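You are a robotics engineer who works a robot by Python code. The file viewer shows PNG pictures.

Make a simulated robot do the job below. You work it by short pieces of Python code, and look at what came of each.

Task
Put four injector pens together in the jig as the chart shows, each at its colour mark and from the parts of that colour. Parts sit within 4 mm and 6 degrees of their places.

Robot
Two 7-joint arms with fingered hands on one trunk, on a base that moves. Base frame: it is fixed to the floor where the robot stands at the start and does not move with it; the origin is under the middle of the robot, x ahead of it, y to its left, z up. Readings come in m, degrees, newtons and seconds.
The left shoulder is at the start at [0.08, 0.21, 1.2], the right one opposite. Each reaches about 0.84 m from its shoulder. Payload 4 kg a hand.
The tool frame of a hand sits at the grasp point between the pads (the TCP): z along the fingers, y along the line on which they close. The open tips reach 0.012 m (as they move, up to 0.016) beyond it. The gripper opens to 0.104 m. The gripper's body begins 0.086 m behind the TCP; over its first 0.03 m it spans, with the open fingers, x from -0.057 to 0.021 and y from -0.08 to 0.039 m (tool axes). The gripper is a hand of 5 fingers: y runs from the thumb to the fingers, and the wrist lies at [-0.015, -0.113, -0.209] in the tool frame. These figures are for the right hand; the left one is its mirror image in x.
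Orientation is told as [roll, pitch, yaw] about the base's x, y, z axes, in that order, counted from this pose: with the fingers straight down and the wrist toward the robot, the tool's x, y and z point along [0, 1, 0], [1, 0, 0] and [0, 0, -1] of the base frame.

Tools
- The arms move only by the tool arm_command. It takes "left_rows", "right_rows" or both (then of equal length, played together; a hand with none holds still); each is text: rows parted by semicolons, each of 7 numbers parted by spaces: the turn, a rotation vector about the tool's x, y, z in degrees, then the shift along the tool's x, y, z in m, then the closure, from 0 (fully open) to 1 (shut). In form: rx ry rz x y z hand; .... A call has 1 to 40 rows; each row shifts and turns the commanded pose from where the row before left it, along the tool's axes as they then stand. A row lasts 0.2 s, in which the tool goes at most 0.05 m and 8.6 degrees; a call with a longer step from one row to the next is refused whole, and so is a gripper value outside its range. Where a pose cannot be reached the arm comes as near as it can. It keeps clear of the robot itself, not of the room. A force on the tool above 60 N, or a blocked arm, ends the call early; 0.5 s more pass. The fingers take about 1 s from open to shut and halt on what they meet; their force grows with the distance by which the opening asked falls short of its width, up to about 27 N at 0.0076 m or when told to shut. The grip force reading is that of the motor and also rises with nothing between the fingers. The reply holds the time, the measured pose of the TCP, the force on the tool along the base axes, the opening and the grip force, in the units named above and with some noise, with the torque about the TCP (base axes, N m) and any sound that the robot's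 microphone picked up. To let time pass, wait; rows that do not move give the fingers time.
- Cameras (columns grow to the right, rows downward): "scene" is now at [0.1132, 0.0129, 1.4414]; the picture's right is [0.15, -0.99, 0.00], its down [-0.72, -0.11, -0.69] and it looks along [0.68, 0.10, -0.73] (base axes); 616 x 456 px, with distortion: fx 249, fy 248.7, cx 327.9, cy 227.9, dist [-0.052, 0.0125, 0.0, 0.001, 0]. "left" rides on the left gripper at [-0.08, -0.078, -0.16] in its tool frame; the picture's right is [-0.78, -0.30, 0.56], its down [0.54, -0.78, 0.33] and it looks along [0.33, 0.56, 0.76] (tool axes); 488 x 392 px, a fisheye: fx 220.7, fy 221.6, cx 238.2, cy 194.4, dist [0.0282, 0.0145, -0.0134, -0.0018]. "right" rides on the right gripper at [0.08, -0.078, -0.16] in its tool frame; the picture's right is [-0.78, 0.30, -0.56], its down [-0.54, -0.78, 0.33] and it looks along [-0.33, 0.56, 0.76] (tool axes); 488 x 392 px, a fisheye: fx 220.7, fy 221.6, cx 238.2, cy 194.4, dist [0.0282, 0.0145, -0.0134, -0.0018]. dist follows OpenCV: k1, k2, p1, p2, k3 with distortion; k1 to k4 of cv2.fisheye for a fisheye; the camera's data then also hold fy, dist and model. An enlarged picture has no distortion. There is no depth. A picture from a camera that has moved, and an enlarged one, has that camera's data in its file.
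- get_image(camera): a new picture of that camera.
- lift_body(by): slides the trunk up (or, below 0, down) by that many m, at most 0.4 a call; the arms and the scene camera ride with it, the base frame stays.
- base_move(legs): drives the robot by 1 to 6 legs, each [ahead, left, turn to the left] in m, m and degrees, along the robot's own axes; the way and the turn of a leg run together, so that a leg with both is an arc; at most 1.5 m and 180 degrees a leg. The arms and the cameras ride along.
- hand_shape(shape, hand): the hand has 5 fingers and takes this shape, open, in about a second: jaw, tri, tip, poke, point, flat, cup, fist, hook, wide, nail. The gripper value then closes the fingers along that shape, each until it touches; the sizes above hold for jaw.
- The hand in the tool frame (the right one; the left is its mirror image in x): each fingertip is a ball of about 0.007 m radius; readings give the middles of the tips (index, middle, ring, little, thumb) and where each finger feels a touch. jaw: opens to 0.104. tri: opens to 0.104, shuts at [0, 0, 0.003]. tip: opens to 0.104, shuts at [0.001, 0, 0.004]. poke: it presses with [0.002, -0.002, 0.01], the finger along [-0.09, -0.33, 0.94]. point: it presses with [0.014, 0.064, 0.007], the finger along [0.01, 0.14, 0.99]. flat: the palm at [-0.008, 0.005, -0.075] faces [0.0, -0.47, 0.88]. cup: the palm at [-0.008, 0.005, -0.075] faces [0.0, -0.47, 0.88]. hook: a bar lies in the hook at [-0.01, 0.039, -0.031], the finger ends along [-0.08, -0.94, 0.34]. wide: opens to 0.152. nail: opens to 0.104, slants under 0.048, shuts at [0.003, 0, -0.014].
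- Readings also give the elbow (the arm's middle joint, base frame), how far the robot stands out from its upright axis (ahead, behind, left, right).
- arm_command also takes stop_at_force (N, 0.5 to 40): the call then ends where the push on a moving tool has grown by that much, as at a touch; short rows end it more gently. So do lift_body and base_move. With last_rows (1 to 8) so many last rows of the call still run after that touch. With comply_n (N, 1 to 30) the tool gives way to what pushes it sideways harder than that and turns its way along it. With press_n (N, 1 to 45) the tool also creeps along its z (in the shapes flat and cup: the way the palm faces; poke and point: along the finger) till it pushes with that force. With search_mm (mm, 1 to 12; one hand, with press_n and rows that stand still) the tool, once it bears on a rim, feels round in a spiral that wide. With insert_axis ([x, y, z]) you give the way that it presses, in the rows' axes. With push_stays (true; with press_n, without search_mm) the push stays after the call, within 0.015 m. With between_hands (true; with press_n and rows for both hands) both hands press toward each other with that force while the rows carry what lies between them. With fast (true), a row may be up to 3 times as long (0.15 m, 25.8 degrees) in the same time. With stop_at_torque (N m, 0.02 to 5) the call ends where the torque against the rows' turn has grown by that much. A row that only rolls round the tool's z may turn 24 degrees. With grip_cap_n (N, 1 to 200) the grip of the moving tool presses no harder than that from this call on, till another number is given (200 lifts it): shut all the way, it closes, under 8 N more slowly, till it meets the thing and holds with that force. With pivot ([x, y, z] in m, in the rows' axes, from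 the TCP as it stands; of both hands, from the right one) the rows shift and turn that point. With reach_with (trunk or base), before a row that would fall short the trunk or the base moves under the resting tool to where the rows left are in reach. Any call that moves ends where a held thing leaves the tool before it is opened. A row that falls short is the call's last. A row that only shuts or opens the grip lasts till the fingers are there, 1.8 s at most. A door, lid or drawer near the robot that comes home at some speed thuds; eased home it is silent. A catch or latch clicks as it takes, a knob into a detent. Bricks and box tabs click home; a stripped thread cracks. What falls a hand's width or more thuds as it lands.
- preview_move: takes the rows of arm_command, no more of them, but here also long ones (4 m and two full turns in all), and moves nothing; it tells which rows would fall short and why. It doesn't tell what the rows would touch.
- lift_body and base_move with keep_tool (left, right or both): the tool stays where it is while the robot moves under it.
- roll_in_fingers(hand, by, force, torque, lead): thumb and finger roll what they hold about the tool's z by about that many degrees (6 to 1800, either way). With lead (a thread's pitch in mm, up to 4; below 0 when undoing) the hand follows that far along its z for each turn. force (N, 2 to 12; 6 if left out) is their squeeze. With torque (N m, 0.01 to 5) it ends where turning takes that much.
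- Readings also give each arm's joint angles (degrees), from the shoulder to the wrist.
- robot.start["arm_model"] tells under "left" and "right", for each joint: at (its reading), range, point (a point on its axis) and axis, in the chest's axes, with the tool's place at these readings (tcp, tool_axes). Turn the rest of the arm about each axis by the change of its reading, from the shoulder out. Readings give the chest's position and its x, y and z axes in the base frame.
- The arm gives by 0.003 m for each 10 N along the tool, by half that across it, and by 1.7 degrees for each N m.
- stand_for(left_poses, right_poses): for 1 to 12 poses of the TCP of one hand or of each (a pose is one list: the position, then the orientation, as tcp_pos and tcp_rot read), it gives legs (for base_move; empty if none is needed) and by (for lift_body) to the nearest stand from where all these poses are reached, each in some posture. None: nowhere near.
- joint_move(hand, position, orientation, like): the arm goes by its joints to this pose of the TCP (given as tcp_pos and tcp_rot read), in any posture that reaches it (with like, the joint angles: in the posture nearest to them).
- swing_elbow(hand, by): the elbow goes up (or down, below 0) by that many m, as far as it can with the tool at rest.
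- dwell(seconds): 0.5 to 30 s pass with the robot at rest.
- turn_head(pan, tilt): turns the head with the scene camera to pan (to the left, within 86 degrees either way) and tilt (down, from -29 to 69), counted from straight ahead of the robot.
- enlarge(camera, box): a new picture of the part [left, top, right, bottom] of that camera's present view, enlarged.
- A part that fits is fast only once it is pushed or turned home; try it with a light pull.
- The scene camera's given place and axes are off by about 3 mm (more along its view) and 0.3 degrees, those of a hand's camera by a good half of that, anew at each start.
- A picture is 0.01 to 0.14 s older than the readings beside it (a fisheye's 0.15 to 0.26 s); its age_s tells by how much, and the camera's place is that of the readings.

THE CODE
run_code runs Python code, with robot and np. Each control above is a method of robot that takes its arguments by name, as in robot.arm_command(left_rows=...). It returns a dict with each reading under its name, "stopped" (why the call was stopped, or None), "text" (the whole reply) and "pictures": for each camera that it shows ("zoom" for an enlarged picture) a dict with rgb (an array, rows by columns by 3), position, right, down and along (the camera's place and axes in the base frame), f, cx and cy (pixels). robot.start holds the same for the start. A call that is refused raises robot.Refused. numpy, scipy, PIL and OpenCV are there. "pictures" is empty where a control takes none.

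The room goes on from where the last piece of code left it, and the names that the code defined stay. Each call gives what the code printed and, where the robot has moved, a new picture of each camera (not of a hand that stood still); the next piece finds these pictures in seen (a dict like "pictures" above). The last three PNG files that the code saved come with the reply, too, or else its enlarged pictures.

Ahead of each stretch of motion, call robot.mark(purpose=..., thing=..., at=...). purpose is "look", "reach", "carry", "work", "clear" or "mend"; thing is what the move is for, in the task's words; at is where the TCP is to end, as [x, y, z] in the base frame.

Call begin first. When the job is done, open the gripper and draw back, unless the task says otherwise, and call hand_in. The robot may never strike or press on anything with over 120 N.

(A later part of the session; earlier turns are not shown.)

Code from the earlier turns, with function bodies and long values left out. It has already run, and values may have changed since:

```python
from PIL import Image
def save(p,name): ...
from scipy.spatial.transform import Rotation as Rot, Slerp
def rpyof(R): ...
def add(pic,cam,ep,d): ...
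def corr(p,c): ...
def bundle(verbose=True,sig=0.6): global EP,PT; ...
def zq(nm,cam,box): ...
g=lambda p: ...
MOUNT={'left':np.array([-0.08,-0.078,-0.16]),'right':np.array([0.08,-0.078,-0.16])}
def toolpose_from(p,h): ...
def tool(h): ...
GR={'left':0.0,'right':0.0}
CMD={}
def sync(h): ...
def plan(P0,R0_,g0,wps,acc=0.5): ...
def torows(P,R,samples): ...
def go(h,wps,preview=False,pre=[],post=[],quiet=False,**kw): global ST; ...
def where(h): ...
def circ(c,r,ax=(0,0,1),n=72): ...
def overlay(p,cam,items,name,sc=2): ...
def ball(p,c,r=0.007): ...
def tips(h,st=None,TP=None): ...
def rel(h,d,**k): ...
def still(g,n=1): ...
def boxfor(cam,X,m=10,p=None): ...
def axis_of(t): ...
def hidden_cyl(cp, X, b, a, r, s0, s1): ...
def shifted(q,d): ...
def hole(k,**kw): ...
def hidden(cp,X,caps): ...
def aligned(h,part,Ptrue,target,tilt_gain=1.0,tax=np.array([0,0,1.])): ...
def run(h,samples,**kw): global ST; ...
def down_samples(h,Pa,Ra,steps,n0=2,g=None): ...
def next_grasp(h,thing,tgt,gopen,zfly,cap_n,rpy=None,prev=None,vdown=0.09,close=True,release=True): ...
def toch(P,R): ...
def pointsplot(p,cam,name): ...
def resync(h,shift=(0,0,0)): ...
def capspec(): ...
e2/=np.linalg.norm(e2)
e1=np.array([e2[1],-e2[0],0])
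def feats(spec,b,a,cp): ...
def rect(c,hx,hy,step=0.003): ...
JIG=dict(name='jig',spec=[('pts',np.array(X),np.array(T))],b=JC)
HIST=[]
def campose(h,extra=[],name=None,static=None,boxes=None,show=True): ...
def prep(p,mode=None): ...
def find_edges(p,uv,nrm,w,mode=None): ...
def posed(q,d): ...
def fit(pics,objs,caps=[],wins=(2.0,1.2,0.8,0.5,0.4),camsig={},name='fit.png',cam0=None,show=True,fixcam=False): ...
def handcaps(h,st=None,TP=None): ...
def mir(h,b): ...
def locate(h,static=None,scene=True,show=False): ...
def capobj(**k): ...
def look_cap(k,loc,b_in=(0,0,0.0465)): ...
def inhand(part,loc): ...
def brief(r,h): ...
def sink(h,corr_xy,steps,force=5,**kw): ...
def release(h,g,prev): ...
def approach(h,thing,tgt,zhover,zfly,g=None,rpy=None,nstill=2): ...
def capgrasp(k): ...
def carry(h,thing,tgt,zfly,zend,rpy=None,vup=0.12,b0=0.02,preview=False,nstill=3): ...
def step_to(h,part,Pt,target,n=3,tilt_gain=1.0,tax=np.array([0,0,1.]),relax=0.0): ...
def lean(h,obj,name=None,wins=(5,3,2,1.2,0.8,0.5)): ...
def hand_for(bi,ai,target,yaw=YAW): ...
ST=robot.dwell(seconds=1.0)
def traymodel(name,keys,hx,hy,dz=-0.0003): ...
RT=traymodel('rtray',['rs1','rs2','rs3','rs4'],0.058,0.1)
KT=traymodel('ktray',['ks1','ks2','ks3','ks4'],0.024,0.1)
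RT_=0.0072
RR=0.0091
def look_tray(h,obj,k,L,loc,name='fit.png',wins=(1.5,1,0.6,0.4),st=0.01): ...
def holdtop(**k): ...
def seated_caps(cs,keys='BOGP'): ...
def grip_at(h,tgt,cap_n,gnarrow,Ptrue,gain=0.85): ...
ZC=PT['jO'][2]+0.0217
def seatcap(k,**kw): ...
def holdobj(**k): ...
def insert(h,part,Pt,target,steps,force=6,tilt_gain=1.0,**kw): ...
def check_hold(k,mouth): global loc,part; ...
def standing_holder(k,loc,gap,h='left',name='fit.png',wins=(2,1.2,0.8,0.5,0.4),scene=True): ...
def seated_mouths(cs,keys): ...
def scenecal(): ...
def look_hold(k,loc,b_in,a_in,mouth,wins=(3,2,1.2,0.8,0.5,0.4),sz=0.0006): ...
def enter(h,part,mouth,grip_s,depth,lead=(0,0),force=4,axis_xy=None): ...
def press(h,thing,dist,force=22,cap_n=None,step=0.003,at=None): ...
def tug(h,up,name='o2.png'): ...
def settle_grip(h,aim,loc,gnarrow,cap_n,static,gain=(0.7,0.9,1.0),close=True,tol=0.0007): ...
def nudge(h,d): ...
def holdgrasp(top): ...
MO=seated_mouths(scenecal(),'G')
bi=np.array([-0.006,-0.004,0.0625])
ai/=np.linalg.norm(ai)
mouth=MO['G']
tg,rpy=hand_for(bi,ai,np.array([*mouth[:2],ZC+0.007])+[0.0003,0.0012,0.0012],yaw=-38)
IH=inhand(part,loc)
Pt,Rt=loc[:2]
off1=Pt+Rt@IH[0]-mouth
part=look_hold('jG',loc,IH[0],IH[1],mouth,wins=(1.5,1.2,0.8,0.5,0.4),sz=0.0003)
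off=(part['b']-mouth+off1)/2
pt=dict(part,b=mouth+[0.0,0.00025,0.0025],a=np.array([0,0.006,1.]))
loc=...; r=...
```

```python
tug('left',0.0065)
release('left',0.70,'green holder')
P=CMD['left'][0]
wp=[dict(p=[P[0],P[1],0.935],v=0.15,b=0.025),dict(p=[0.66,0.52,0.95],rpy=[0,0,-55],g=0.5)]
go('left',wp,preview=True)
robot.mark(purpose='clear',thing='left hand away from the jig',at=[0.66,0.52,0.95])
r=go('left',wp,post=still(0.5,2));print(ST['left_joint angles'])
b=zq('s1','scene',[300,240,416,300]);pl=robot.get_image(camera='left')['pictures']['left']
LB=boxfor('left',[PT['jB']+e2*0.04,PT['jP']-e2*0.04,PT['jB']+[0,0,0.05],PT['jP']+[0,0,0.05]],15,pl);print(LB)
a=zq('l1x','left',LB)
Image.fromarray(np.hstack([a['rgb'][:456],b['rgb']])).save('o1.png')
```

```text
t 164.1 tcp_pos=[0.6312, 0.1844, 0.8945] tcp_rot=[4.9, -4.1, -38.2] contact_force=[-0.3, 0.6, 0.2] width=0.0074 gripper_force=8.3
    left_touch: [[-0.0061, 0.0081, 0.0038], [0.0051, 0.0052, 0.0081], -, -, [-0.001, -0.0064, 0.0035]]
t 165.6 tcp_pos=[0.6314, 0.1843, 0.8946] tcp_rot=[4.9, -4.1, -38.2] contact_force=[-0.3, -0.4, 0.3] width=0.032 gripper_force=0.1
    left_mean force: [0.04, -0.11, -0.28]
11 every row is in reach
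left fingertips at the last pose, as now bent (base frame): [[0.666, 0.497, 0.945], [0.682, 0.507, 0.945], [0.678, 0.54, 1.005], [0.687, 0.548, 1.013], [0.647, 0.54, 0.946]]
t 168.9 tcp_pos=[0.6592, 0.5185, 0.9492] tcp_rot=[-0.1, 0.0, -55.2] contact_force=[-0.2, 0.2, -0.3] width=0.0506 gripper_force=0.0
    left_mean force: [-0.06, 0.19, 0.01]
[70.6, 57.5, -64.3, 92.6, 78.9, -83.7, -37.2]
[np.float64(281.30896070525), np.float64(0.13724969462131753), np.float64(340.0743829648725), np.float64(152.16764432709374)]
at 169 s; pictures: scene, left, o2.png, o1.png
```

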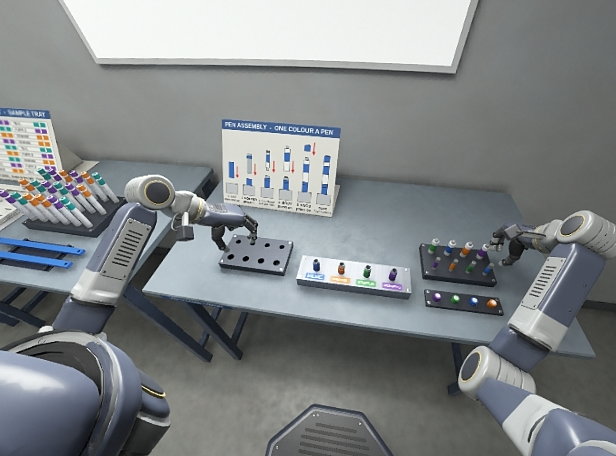

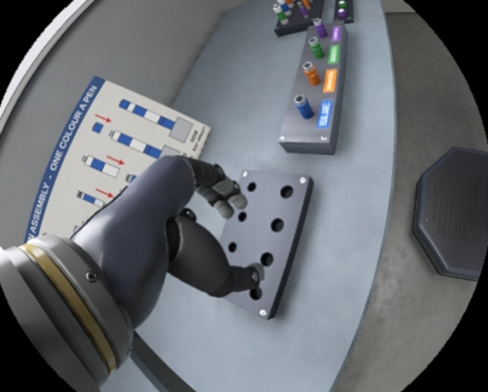

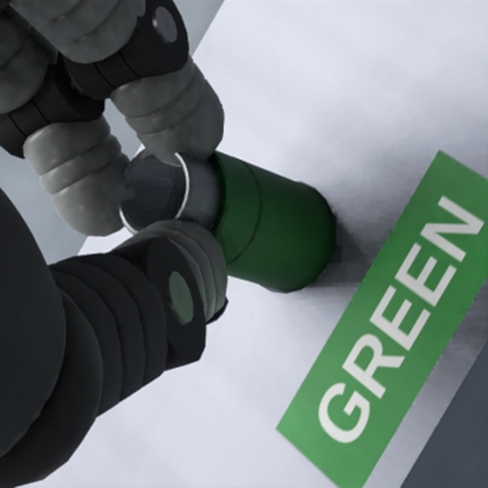

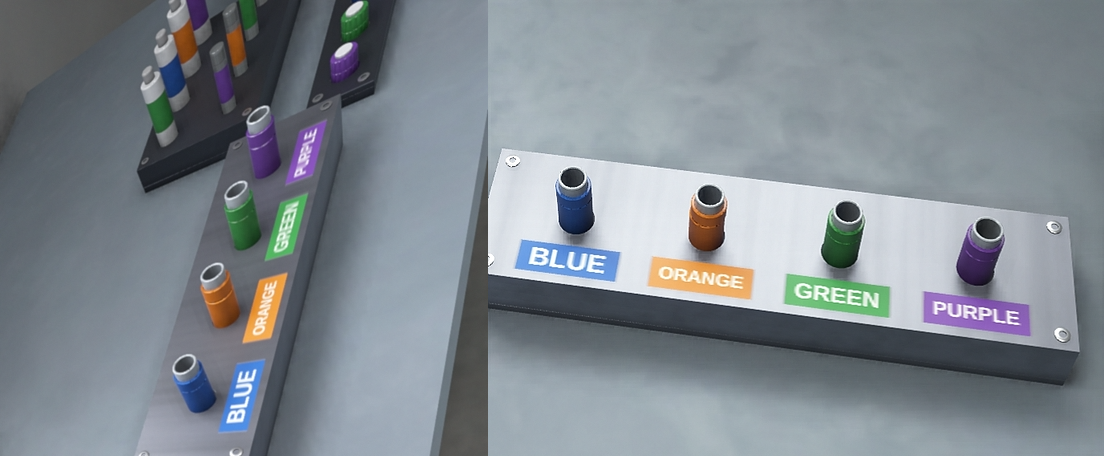

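```python
def locate(h,static=None,scene=True,show=False,side=False,sbox=None):
    P,R=tool(h);HC=handcaps(h,TP=(P,R))
    pics=[zq('w0',h,mir(h,[195,150,355,310])),zq('w1',h,mir(h,[290,130,420,260])),zq('w3',h,mir(h,[140,240,260,360] if h=='left' else [290,220,430,360]))]
    if scene: pics.append(zq('w2','scene',sbox or [292,235,416,315]))
    if side: pics.append(zq('w4','left',[275,2,350,150]))
    o,cs=fit(pics,static or [JIG],HC,wins=(2.5,1.5,0.8,0.5),name=None,show=show)
    Rr=Rot.from_rotvec(cs[h][3:]).as_matrix();Rt=Rr@R;Pt=pics[0]['position']+cs[h][:3]-Rt@MOUNT[h]
    HIST.append((h,ST['clock'],Pt,CMD[h][0].copy()))
    print('t',ST['clock'],'true',Pt,'true-cmd mm',((Pt-CMD[h][0])*1000).round(2),'rep-cmd',((P-CMD[h][0])*1000).round(1),'rpy',rpyof(Rt).round(2))
    return Pt,Rt,cs,handcaps(h,TP=(Pt,Rt))
RB=[400,225,510,325]
loc=locate('right',static=[RT,KT,JIG],show=True,sbox=RB);print(ST['right_tcp_pos'],ST['right_fingertips'])
p=zq('m1','right',[170,175,280,285]);q=posed(corr(p,'right'),loc[2]['right']);q['rgb']=np.clip(p['rgb'].astype(float)*1.5,0,255).astype(np.uint8)
T=tips('right',TP=loc[:2]);c=PT['tB']
overlay(q,np.zeros(6),[(ball(q,T[i]),'red') for i in (0,1,4)]+[(circ(c-[0,0,z],0.0057,n=24),'yellow') for z in (0,0.014,0.0375)],'o1.png')
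save(zq('m2','scene',boxfor('scene',[c,c-[0,0,0.045]],10)),'o2.png')
```

```text
cam {'right': [-0.5, 0.1, 0.2, -0.4, -0.9, -0.4], 'scene': [-0.2, -0.5, -0.2, -0.1, 0.0, 0.6]} inl r:rtray 87/94 r:ktray 22/31 r:rtray 84/121 r:ktray 6/25 r:rtray 32/32 r:ktray 74/142 s:rtray 184/200 s:ktray 141/146 s:jig 57/80
t 168.9 true [ 0.6471 -0.1608  0.9327] true-cmd mm [-0.26 -0.96  2.66] rep-cmd [ 0.2 -1.   2.3] rpy [ 0.02  0.04 -7.3 ]
[0.6461, -0.1611, 0.9313] [[0.0081, 0.0247, 0.0038], [-0.0093, 0.0258, 0.0045], [-0.025, -0.0073, -0.0549], [-0.0359, -0.0077, -0.0616], [0.0, -0.025, 0.0032]]
at 169 s; pictures: o1.png, o2.png
```

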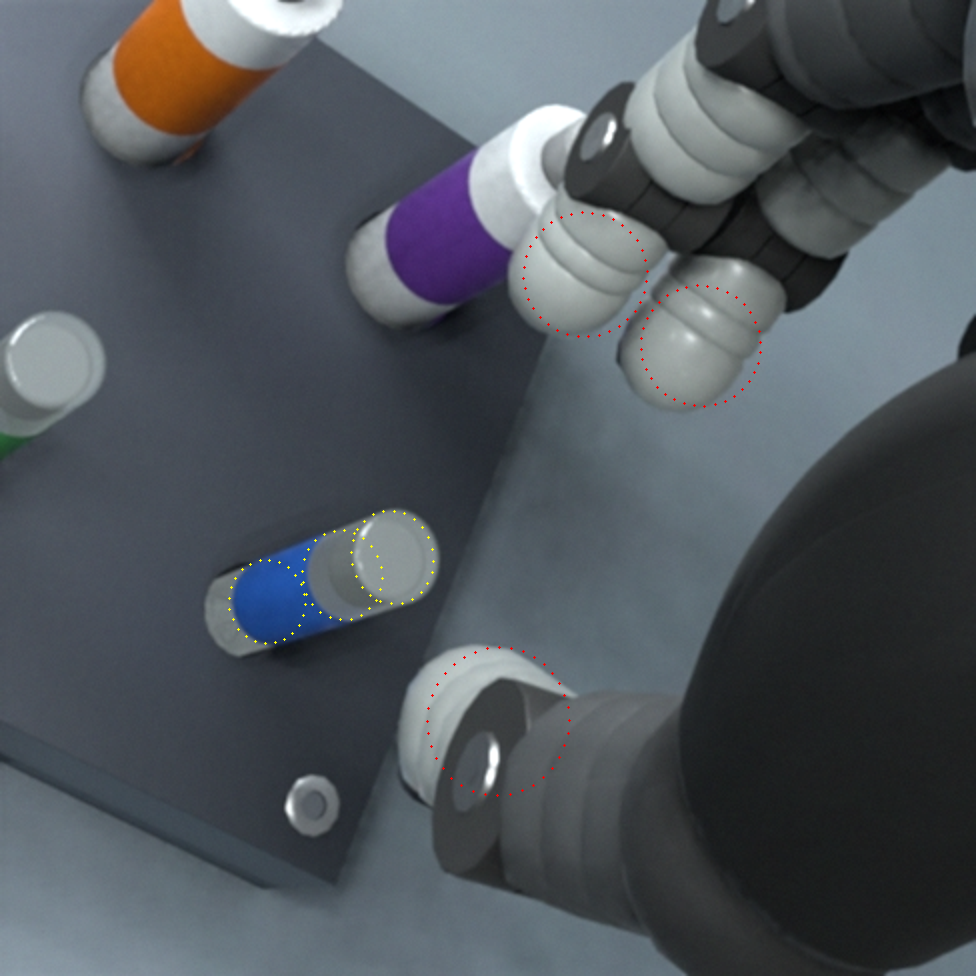

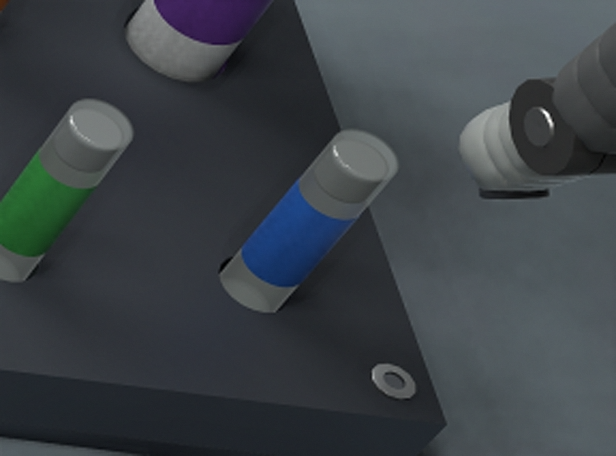

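```python
Pt,Rt,cs,HC=loc
p2=zq('m2','scene',boxfor('scene',T[[0,1,4]],8));q2=posed(corr(p2,'scene'),cs['scene']);q2['rgb']=np.clip(p2['rgb'].astype(float)*1.4,0,255).astype(np.uint8)
d=Rt@np.array([0.00155,-0.0006,0.0011])
a=overlay(q2,np.zeros(6),[(ball(q2,T[i]),'red') for i in (0,1,4)]+[(ball(q2,T[i]+d),'lime') for i in (0,1,4)],'o2.png')
overlay(q,np.zeros(6),[(ball(q,T[i]+d),'lime') for i in (0,1,4)],'o1.png');print(q['right'],q['down'],q['along'])
```

```text
[ 0.1992 -0.8062  0.5571] [-0.8377 -0.4351 -0.3302] [ 0.5086 -0.4009 -0.762 ]
at 169 s; pictures: o2.png, o1.png
```

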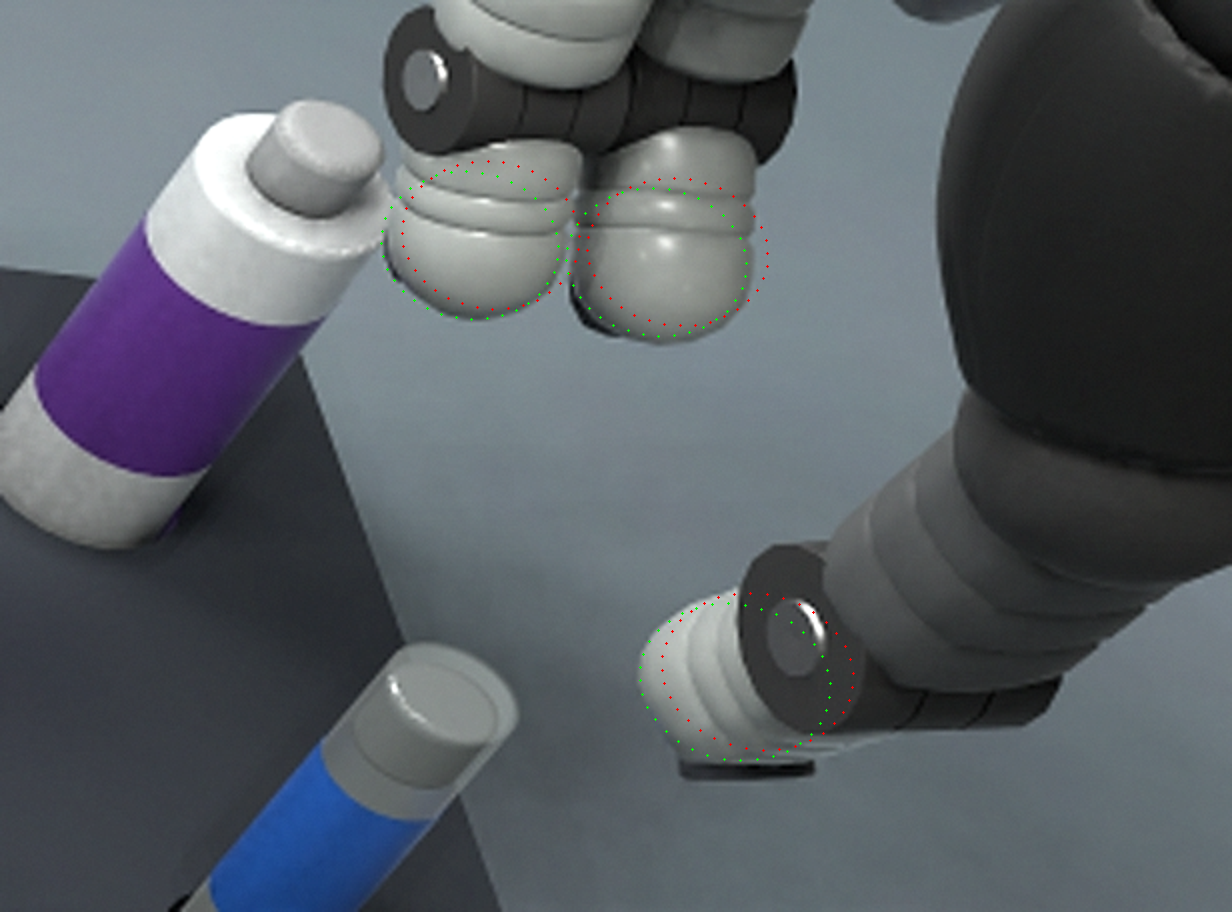

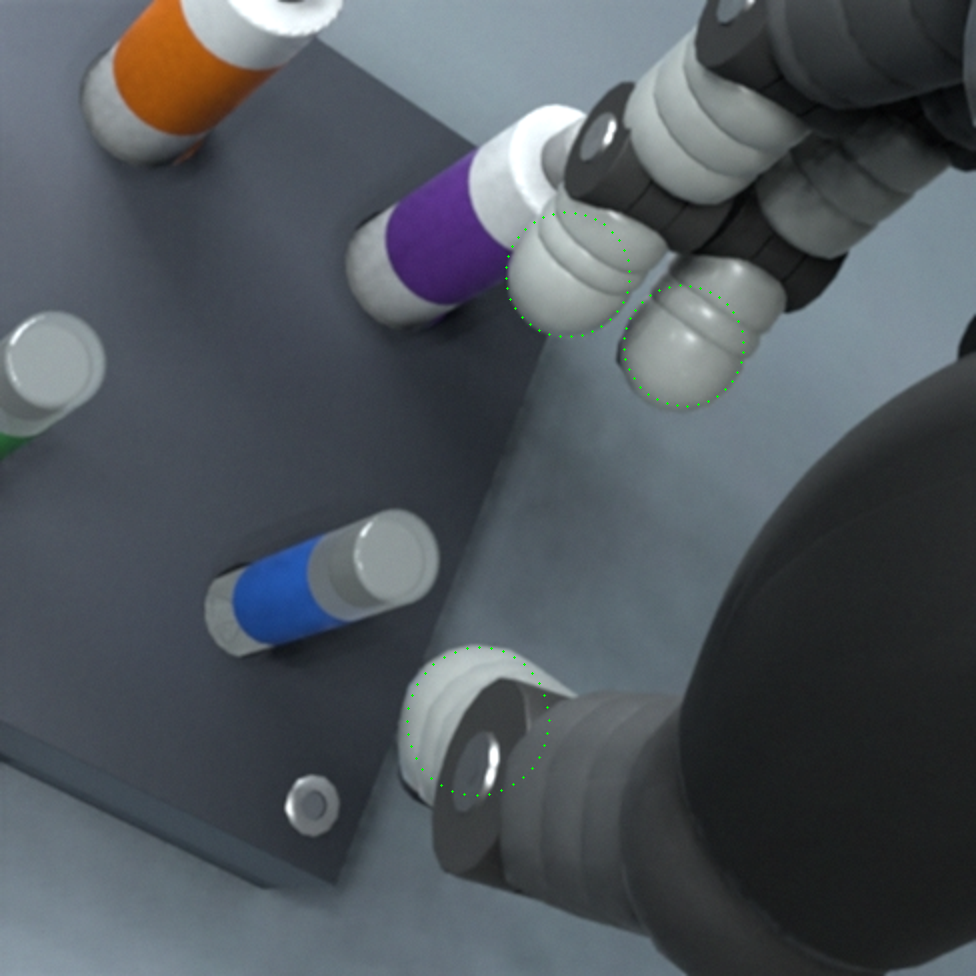

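```python
MOUNT['right']=np.array([0.08,-0.078,-0.16])-np.array([0.00155,-0.0006,0.0011])
def fixedcal():
    o,cs=fit([zq('w2','scene',[292,235,416,315]),zq('w4','left',[275,2,350,80]),zq('w5','left',[272,75,350,155])],[JIG],[],wins=(2.5,1.5,0.8,0.5),name=None);return cs
def seathold(k,**kw):
    return dict(dict(name='hold',spec=[('sil',RR,0.027,0.054),('arc',RT_,0.0615,95,265),('sil',RT_,0.057,0.061),('arc',0.0061,0.0618,0,353)],modes=[1,0,0,0],solid=[(RR,0.02,0.055),(RT_,0,0.060)],b=np.array([PT[k][0],PT[k][1],ZC-0.0468]),sb=[0.0004,0.0004,0.0008],st=0.008,col='cyan'),**kw)
def holder_mouths(keys='BOGP'):
    cs=fixedcal();pl=robot.get_image(camera='left')['pictures']['left'];out={};ims=[]
    for c in keys:
        k='j'+c;X=[PT[k],PT[k]+[0,0,0.04]]
        pics=[zq('m4','scene',boxfor('scene',X,12)),zq('m5','left',boxfor('left',X,14,pl))]
        o,_=fit(pics,[seathold(k)],[],wins=(1.5,1.0,0.6,0.4),cam0=cs,fixcam=True,name='tmp.png',show=False)
        out[c]=o[0]['b']+0.062*o[0]['a'];print(c,'mouth from hole mm',((out[c]-PT[k])*1000).round(2));ims.append(np.asarray(Image.open('tmp.png').resize((800,400))))
    if len(ims)==4: Image.fromarray(np.vstack([np.hstack(ims[:2]),np.hstack(ims[2:])])).save('tmp.png')
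    return out
HM=holder_mouths()
```

```text
cam {'left': [-0.5, 2.0, 0.2, -0.4, -1.2, 0.7], 'scene': [-0.8, -0.0, 0.3, -0.2, -0.2, 0.3]} inl s:jig 262/372 l:jig 197/227 l:jig 149/167
B mouth from hole mm [ 0.5  0.5 37. ]
O mouth from hole mm [-0.26 -0.34 37.26]
G mouth from hole mm [ 0.23 -0.51 36.94]
P mouth from hole mm [ 0.41 -0.07 36.87]
at 169 s; pictures: tmp.png
```

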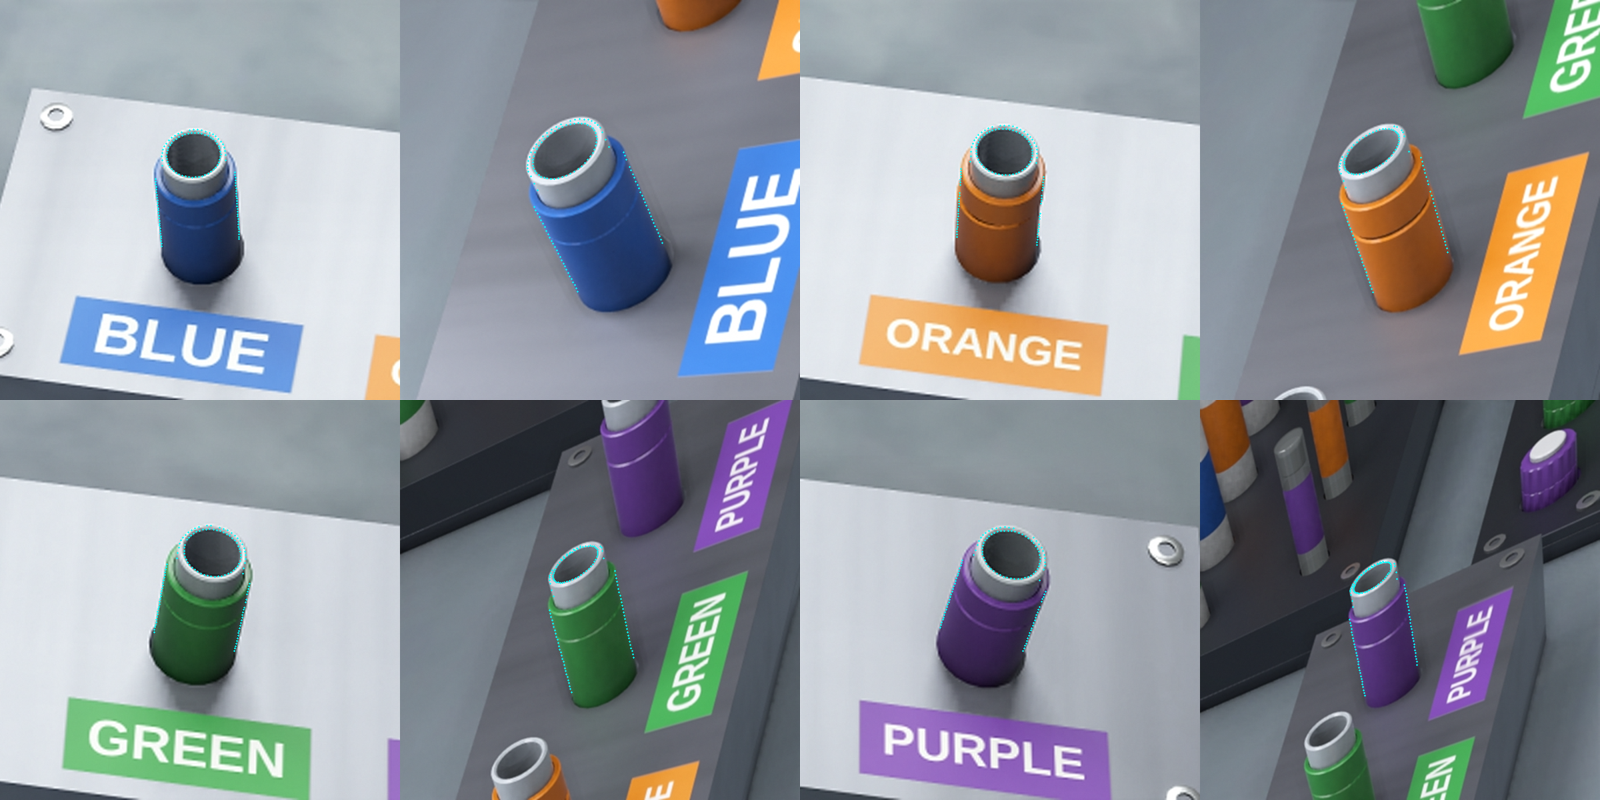

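```python
RG=0.0057
def cartobj(**k): return dict(dict(name='cart',spec=[('sil',RG,0.027,0.049),('arc',RG,0.0265,-80,80),('arc',RG,0.050,-80,80),('arc',RG,0.0636,95,265),('sil',RG,0.051,0.063),('sil',RG,0.009,0.026),('sil',0.0039,0.001,0.007),('arc',0.0038,0,-80,80)],modes=[1,1,1,0,0,0,0,0],solid=[(RG,0.008,0.064)]),**k)
def carttop(**k):
    o=cartobj(**k);o['spec']=o['spec'][:5];o['modes']=o['modes'][:5];return o
def look_tray(h,obj,k,L,loc,name='fit.png',wins=(1.5,1,0.6,0.4),st=0.01):
    Pt,Rt,cs,HC=loc;pl=robot.get_image(camera=h)['pictures'][h];X=[PT[k],PT[k]-[0,0,min(L,0.04)]]
    pics=[zq('m1',h,boxfor(h,X,24,pl)),zq('m2','scene',boxfor('scene',X,12))]
    o,_=fit(pics,[obj(b=PT[k]-[0,0,L],sb=[0.001,0.001,0.0005],st=st)],HC,wins=wins,cam0=cs,fixcam=True,name=name)
    top=o[0]['b']+L*o[0]['a'];print('top minus map mm',(top-PT[k])*1000);return top
RS=[RT,KT]
loc=locate('right',static=RS,sbox=RB)
top=look_tray('right',carttop,'tB',0.064,loc)
def cartgrasp(top): return top-e1*0.0013+e2*0.0003+[0,0,-0.003]
robot.mark(purpose='reach',thing='blue cartridge',at=[float(x) for x in cartgrasp(top)])
loc=settle_grip('right',cartgrasp(top),loc,0.87,8,RS,gain=(0.6,0.6,0.98))
loc=locate('right',static=RS,scene=False);zin=loc[0][2]-(top[2]-0.064);print('bottom below TCP',zin)
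bi,ai=lean('right',lambda P,R:carttop(b=top-[0,0,0.064]+P-loc[0],sb=[0.0006,0.0006,0.0003],st=0.1),name='o1.png',wins=(3,2,1.2,0.8,0.5))
```

```text
t 168.9 true [ 0.6467 -0.1591  0.9316] true-cmd mm [-0.64  0.68  1.58] rep-cmd [-0.2  0.6  1.2] rpy [ 0.01  0.04 -7.29]
cart b [ 0.6471 -0.1599  0.826 ] tilt deg [ 0.26 -0.29] sd mm [0.19 0.21 0.22]
 inl r:cart 103/132 s:cart 114/133
top minus map mm [ 0.0606 -0.4309  0.9229]
t 170.7 true [ 0.6462 -0.1608  0.8881] true-cmd mm [-0.76 -0.59  1.81] rep-cmd [0.3 0.1 1.9] rpy [-0.07  0.1  -7.29]
left to go mm [-0.1   1.   -1.13]
t 172.4 tcp_pos=[0.6459, -0.1617, 0.8873] tcp_rot=[-0.1, 0.1, -7.2] contact_force=[0.4, 0.0, 0.4] width=0.0035 gripper_force=7.9
    right_mean force: [0.01, -0.08, -0.11]
    right_touch: [[0.0055, 0.0052, 0.0041], [-0.0048, 0.004, 0.0055], -, -, [0.0011, -0.0032, 0.0036]]
tips [[0.0077, 0.009, 0.0035], [-0.0092, 0.007, 0.0039], [0.0001, -0.0087, 0.0025]]
t 172.4 true [ 0.6456 -0.16    0.8872] true-cmd mm [-1.36 -0.55  1.77] rep-cmd [-1.3  0.5  1.5] rpy [-0.04  0.05 -7.28]
bottom below TCP 0.0612936277011038
cart b [ 0.647  -0.1597  0.8257] tilt deg [1.35 0.95] sd mm [0.33 0.3  0.29]
 inl r:cart 58/68
bottom in tool [-0.0005  0.0014  0.0613] axis in tool [1.0934 1.142 ]
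at 172 s; pictures: scene, right, fit.png, o1.png
```

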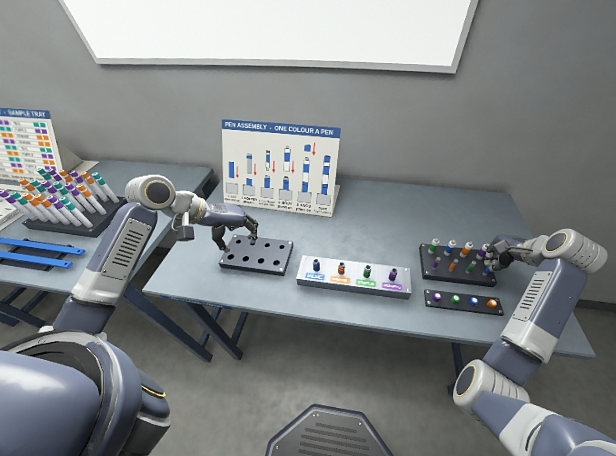

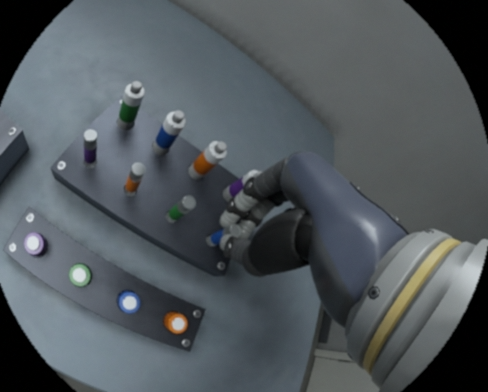

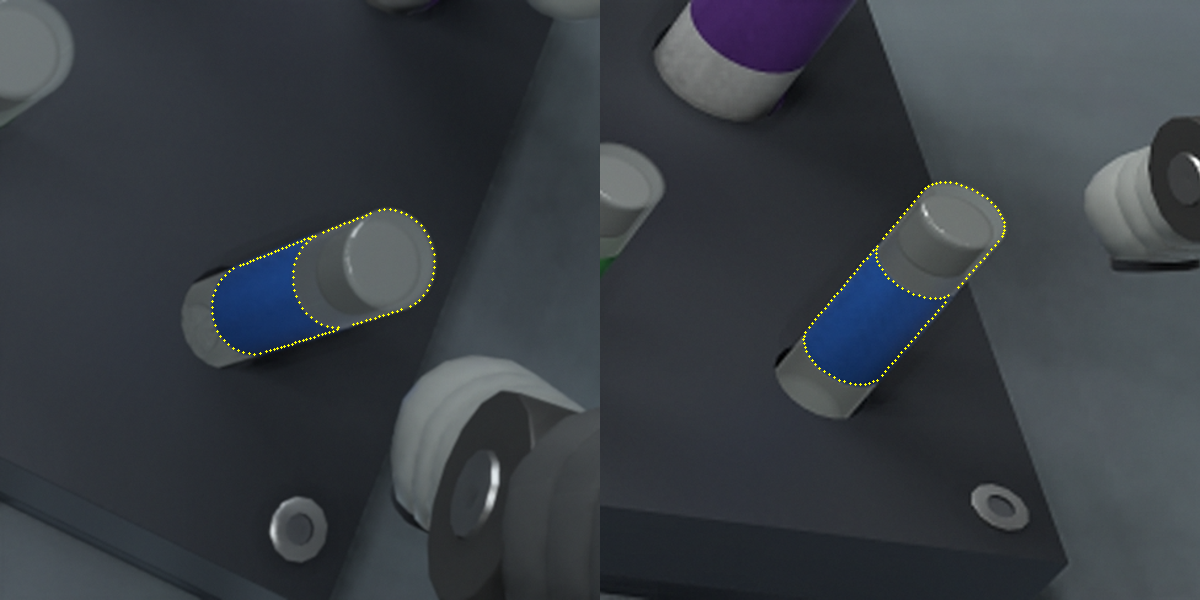

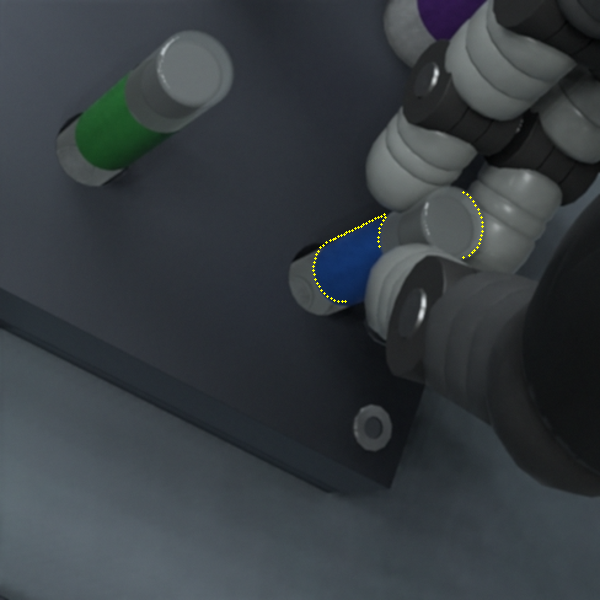

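```python
robot.mark(purpose='carry',thing='blue cartridge',at=[0.648,0.321,0.905])
r=go('right',[rel('right',[0,0,0.010],v=0.05)],post=still(1,1))
print(np.array(ST['right_fingertips'])[[0,1,4]].tolist())
bi0,ai0=bi,ai
bi,ai=lean('right',lambda P,R:carttop(b=P+R@bi0,sb=[0.0015,0.0015,0.0005],st=0.05),name='o1.png',wins=(3,2,1.2,0.8,0.5))
print('top moved mm',((bi+0.064*ai)-(bi0+0.064*ai0))*1000)
mouth=HM['B'];bi[2]=zin
tg,rpy=hand_for(bi,ai,mouth+[0.0005,-0.002,0.006-0.001],yaw=20);print(tg,rpy)
carry('right','blue cartridge',tg,0.972,0.905,rpy=rpy,preview=True)
```

```text
t 173.2 tcp_pos=[0.6465, -0.16, 0.8982] tcp_rot=[-0.1, 0.1, -7.2] contact_force=[0.3, 0.3, -0.1] width=0.0034 gripper_force=8.2
    right_touch: [[0.0051, 0.0068, 0.0044], [-0.0044, 0.0041, 0.004], -, -, [0.001, -0.0036, 0.0034]]
[[0.0093, 0.0088, 0.0039], [-0.0092, 0.007, 0.0039], [0.0001, -0.0087, 0.0025]]
cart b [ 0.6472 -0.1586  0.8364] tilt deg [ 0.53 -0.11] sd mm [0.35 0.33 0.49]
 inl r:cart 69/74
bottom in tool [0.0008 0.0013 0.0613] axis in tool [-0.0574  0.4511]
top moved mm [ 0.0241 -0.8887 -0.0197]
[0.6481 0.318  0.9596] [np.float64(-0.057402104656848474), np.float64(-0.4510916976668557), np.float64(20.000225965585738)]
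17 every row is in reach
right fingertips at the last pose, as now bent (base frame): [[0.652, 0.329, 0.957], [0.656, 0.311, 0.957], [0.65, 0.292, 1.026], [0.653, 0.28, 1.031], [0.638, 0.314, 0.958]]
at 173 s; pictures: scene, right, o1.png
```

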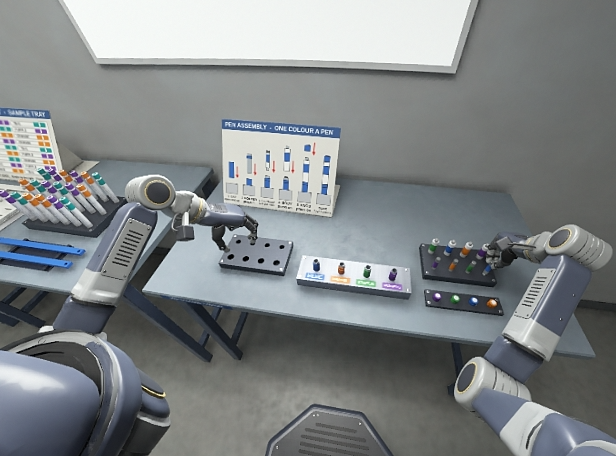

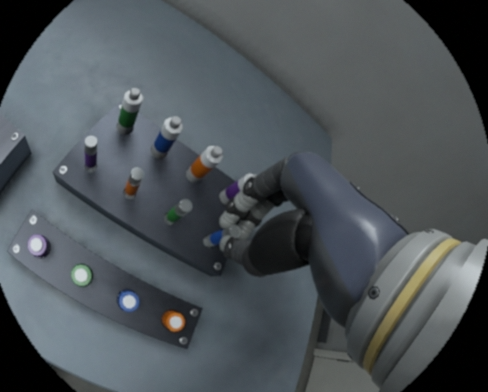

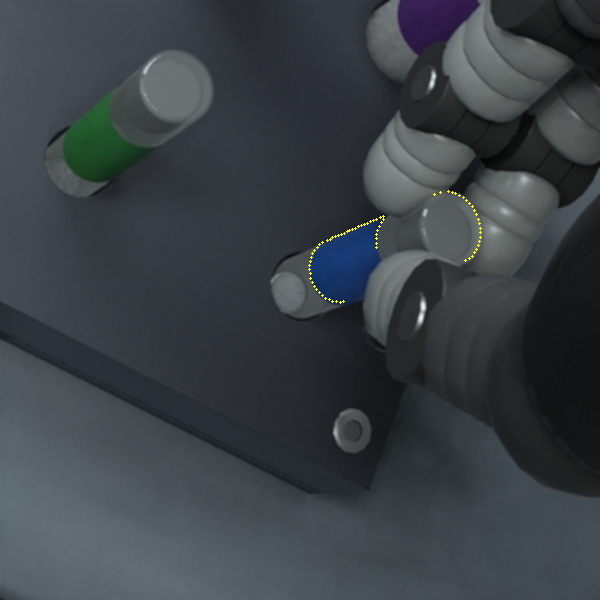

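```python
def look3(obj,k,tobj,target,loc,b_in,a_in,wins=(3,2,1.2,0.8,0.5,0.4),sz=0.0008,zspan=(0.02,0.09),hbox=[220,195,305,280],side=True,sxy=0.003):
    Pt,Rt,cs,HC=loc;a=Rt@np.array(a_in);X=[PT[k]+[0,0,zspan[0]],PT[k]+[0,0,zspan[1]]]
    pics=[zq('m1','right',mir('right',hbox)),zq('m2','scene',boxfor('scene',X,12))]
    if side: pics.append(zq('m3','left',boxfor('left',X,12)))
    o,_=fit(pics,[obj(b=Pt+Rt@np.array(b_in),t=a[:2]/a[2],sb=[sxy,sxy,sz],st=0.05),tobj],HC,wins=wins,cam0=cs,fixcam=True)
    print('offset mm',((o[0]['b']-target)*1000).round(2),'bottom in tool',Rt.T@(o[0]['b']-Pt))
    return o[0]
def fixedhold(k,mouth): return seathold(k,b=mouth-[0,0,0.062],sb=None)
r=carry('right','blue cartridge',tg,0.972,0.905,rpy=rpy);print(ST['right_joint angles'],ST['right_elbow'],np.array(ST['right_fingertips'])[[0,1,4]].tolist())
loc=locate('right',side=True,show=True);part=look3(cartobj,'jB',fixedhold('jB',mouth),mouth,loc,bi,ai)
```

```text
t 177.3 tcp_pos=[0.6469, 0.3166, 0.9604] tcp_rot=[0.0, -0.1, 19.9] contact_force=[0.5, 0.2, -0.2] width=0.003 gripper_force=7.7
    right_mean force: [-0.05, 0.47, -0.49]
    right_touch: [[0.0053, 0.0058, 0.0046], [-0.0052, 0.0048, 0.0049], -, -, [0.0011, -0.0035, 0.003]]
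[-28.7, 41.8, -13.2, 88.7, 0.2, -93.3, 14.3] [0.3734, 0.1237, 0.9658] [[0.0093, 0.0088, 0.0039], [-0.0092, 0.007, 0.0039], [0.0001, -0.0087, 0.0025]]
cam {'left': [-0.7, 0.0, -1.1, -0.4, -0.3, 1.9], 'right': [-0.9, -0.3, 0.4, -0.2, -0.2, 0.2], 'scene': [-0.7, -0.1, 0.4, -0.2, -0.0, 0.3]} inl r:jig 119/172 r:jig 53/81 r:jig 46/77 s:jig 175/247 l:jig 272/360
t 177.3 true [0.6469 0.318  0.9602] true-cmd mm [-1.11  0.07  0.6 ] rep-cmd [-0.3  0.4  0.1] rpy [ 0.08 -0.11 19.92]
cart b [0.6464 0.3183 0.899 ] tilt deg [1.76 0.84] sd mm [0.08 0.07 0.09]
 inl r:cart 129/133 r:hold 83/94 s:cart 91/96 s:hold 81/101 l:cart 136/148 l:hold 102/130
offset mm [-2.57 -2.94  5.72] bottom in tool [ 0.0004 -0.0005  0.0612]
at 177 s; pictures: scene, right, fit.png
```

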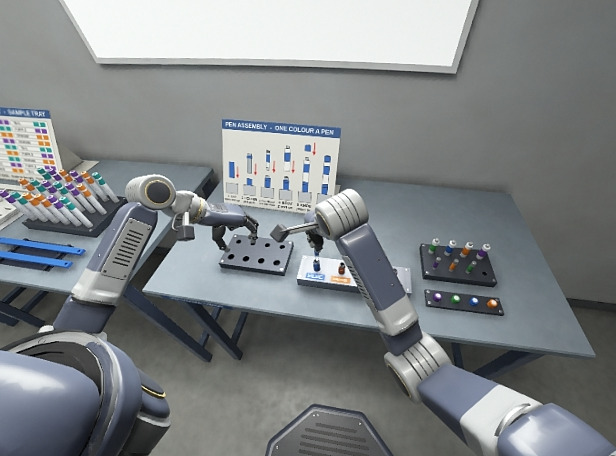

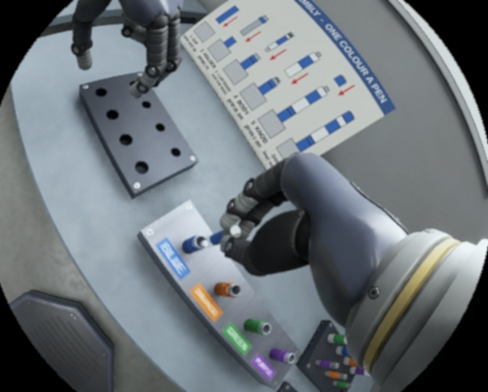

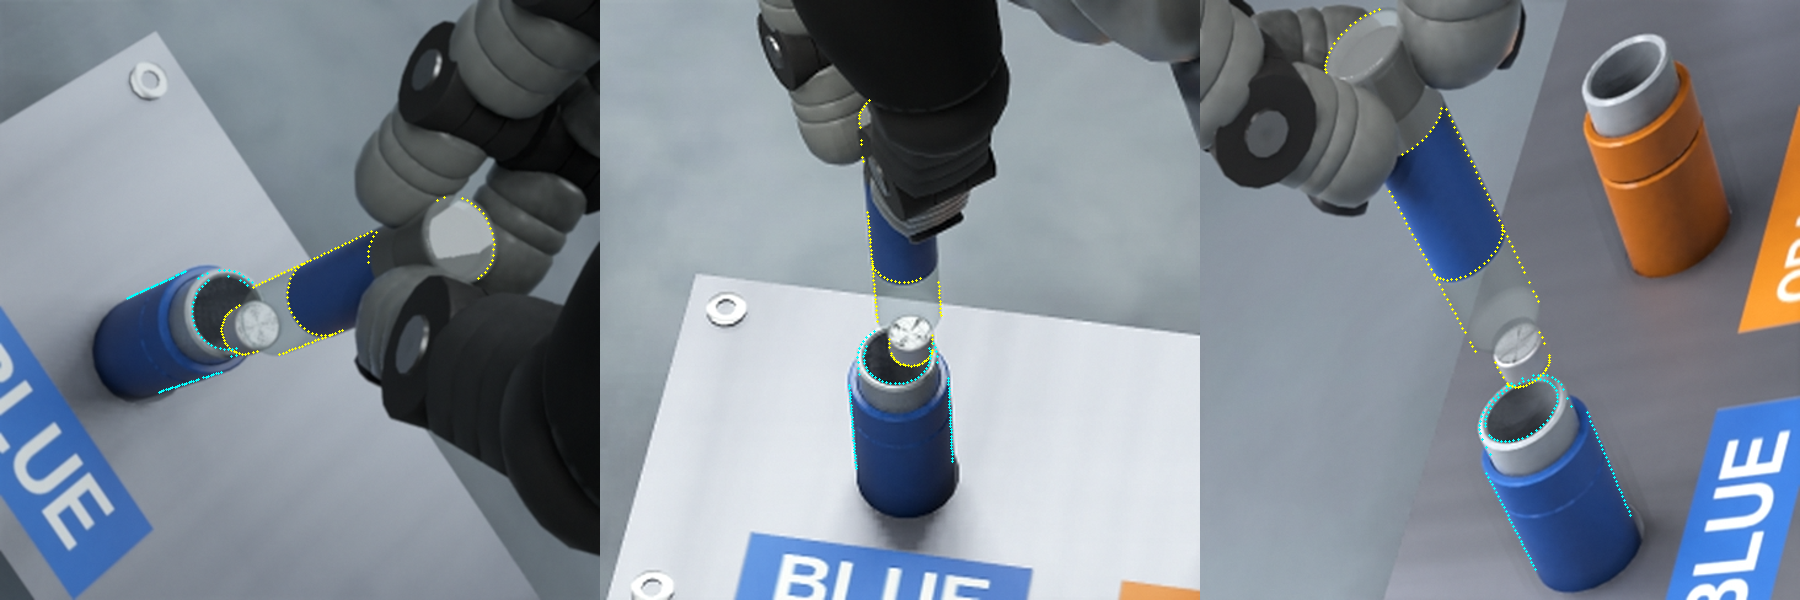

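```python
def align_dip(h,part,Pt,mouth,bias,zs,force=3,tilt_gain=1.0):
    Pa,Ra=aligned(h,part,Pt,mouth+np.array([bias[0],bias[1],zs[0]]),tilt_gain);P,R=CMD[h];sl=Slerp([0,1],Rot.from_matrix([R,Ra]))
    print('cmd step mm',((Pa-P)*1000).round(2),'rpy',rpyof(Ra).round(2))
    s=[(P+(Pa-P)*f,sl(f).as_matrix(),GR[h]) for f in (0.5,0.9)]+[(Pa+[0,0,z-zs[0]],Ra,GR[h]) for z in zs];s+=[s[-1]]*3
    r=run(h,s,stop_at_force=force)
    if r['stopped']: CMD[h]=(np.array([Pa[0],Pa[1],tool(h)[0][2]]),Ra)
    return r
IH=inhand(part,loc)
r=align_dip('right',part,loc[0],mouth,(-0.0006,-0.0003),[0.002,-0.001,-0.004,-0.0055])
loc=locate('right',side=True);Pt,Rt=loc[:2]
off1=Pt+Rt@IH[0]-mouth;print('by hand pose: offset',off1*1000,np.degrees(Rt@IH[1])[:2])
part=look3(cartobj,'jB',fixedhold('jB',mouth),mouth,loc,*IH,wins=(1.5,1,0.6,0.4))
```

```text
cmd step mm [ 0.1   1.74 -3.74] rpy [ 0.14 -2.39 20.  ]
t 179.3 tcp_pos=[0.6479, 0.3189, 0.9495] tcp_rot=[0.2, -2.0, 20.0] contact_force=[0.9, -0.2, 0.0] width=0.003 gripper_force=8.4
    right_mean force: [0.28, 0.22, 0.36]
    right_touch: [[0.0051, 0.0062, 0.004], [-0.0042, 0.005, 0.0037], -, -, [0.0009, -0.0045, 0.0031]]
t 179.3 true [0.6468 0.3212 0.9484] true-cmd mm [-1.33  1.48  0.04] rep-cmd [-1.3  1.7  0.8] rpy [ 0.22 -1.95 19.88]
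by hand pose: offset [-0.8958  1.0143 -6.0698] [0.07   0.0909]
cart b [0.6472 0.3225 0.889 ] tilt deg [0.05 0.02] sd mm [0.15 0.11 0.11]
 inl r:cart 91/110 r:hold 50/71 s:cart 41/60 s:hold 70/85 l:cart 94/108 l:hold 39/78
offset mm [-1.74  1.3  -4.31] bottom in tool [ 0.0009 -0.0012  0.0594]
at 179 s; pictures: scene, right, fit.png
```

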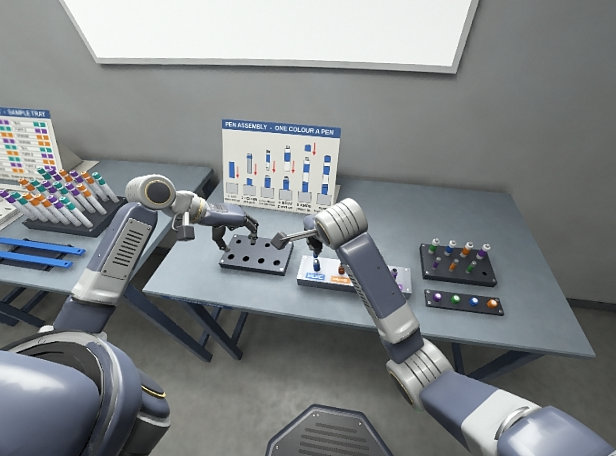

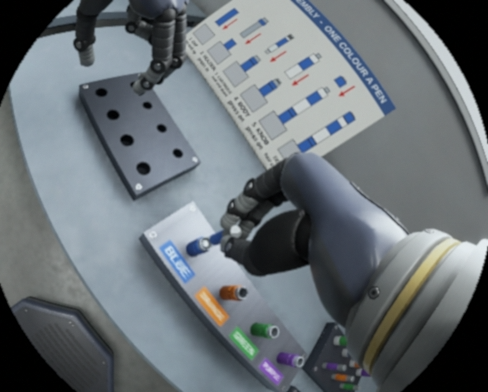

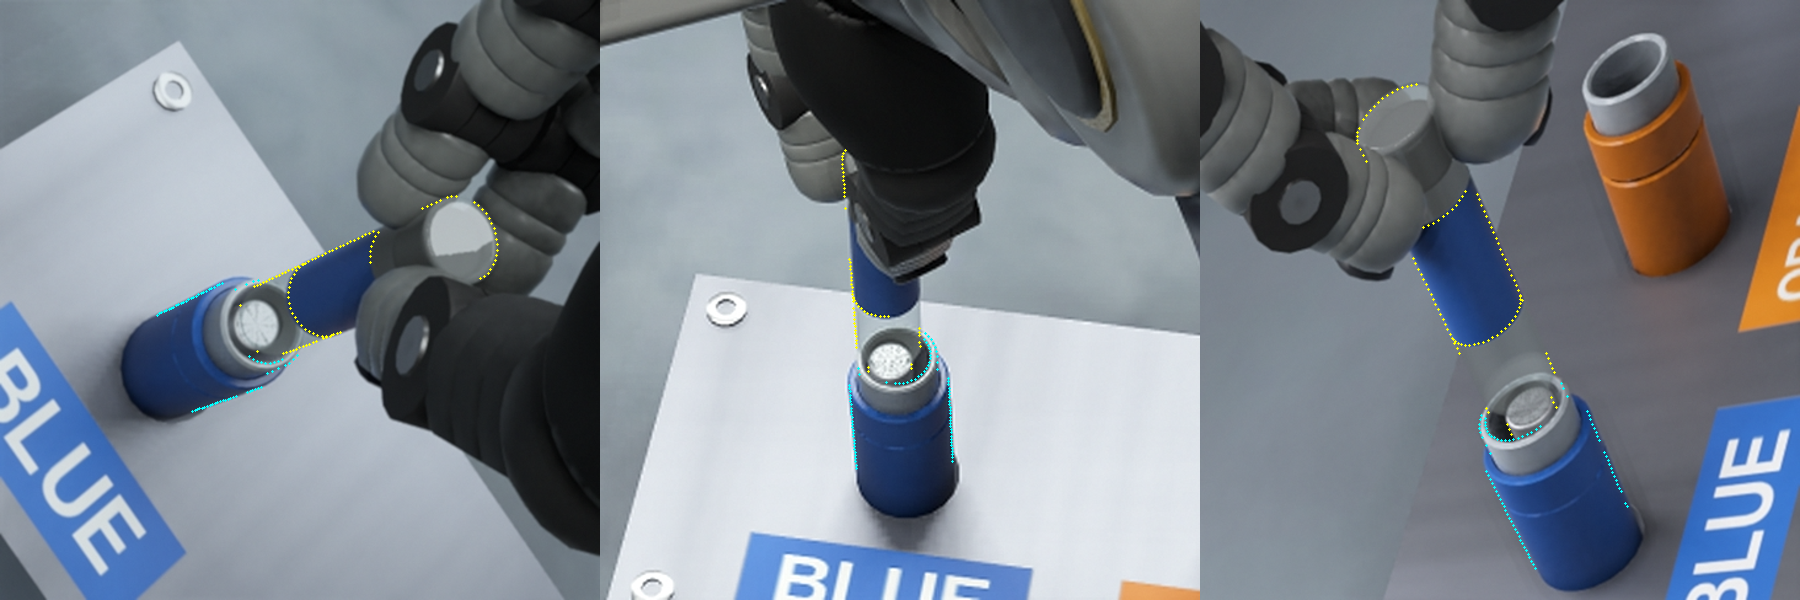

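```python
def lower(h,dxy,zgoal,Pt,force=3,first=(0.0005,0.0015,0.002,0.003)):
    P,R=CMD[h];tot=Pt[2]-zgoal;zs=list(np.cumsum(first))
    while zs[-1]<tot-1e-4: zs.append(min(tot,zs[-1]+(0.005 if tot-zs[-1]>0.006 else 0.003)))
    Pa=P+[dxy[0],dxy[1],0];r=run(h,[(Pa-[0,0,z],R,GR[h]) for z in zs],stop_at_force=force)
    if r['stopped']: CMD[h]=(np.array([Pa[0],Pa[1],tool(h)[0][2]]),R)
    return r
r=lower('right',(0.0008,-0.0004),0.9040,Pt)
where('right');X=[PT['jB']+[0,0,0.02],PT['jB']+[0,0,0.06]]
a=zq('m1','right',mir('right',[220,195,305,280]));b=zq('m3','left',boxfor('left',X,14))
Image.fromarray(np.hstack([a['rgb'],b['rgb']])).save('o1.png')
```

```text
t 182.2 tcp_pos=[0.646, 0.3196, 0.9056] tcp_rot=[0.0, -2.4, 20.0] contact_force=[0.6, -1.1, 3.0] width=0.0031 gripper_force=8.3
    right_touch: [[0.0042, 0.0063, 0.0043], [-0.0052, 0.0046, 0.0064], -, -, [-0.0003, -0.003, 0.003]]
right tool [0.6473 0.3208 0.9044] [ 0.07 -2.5  20.02] minus cmd mm [-1.61  1.55  0.47] reading minus tool [-1.3 -1.2  1.2]
at 182 s; pictures: scene, right, o1.png
```

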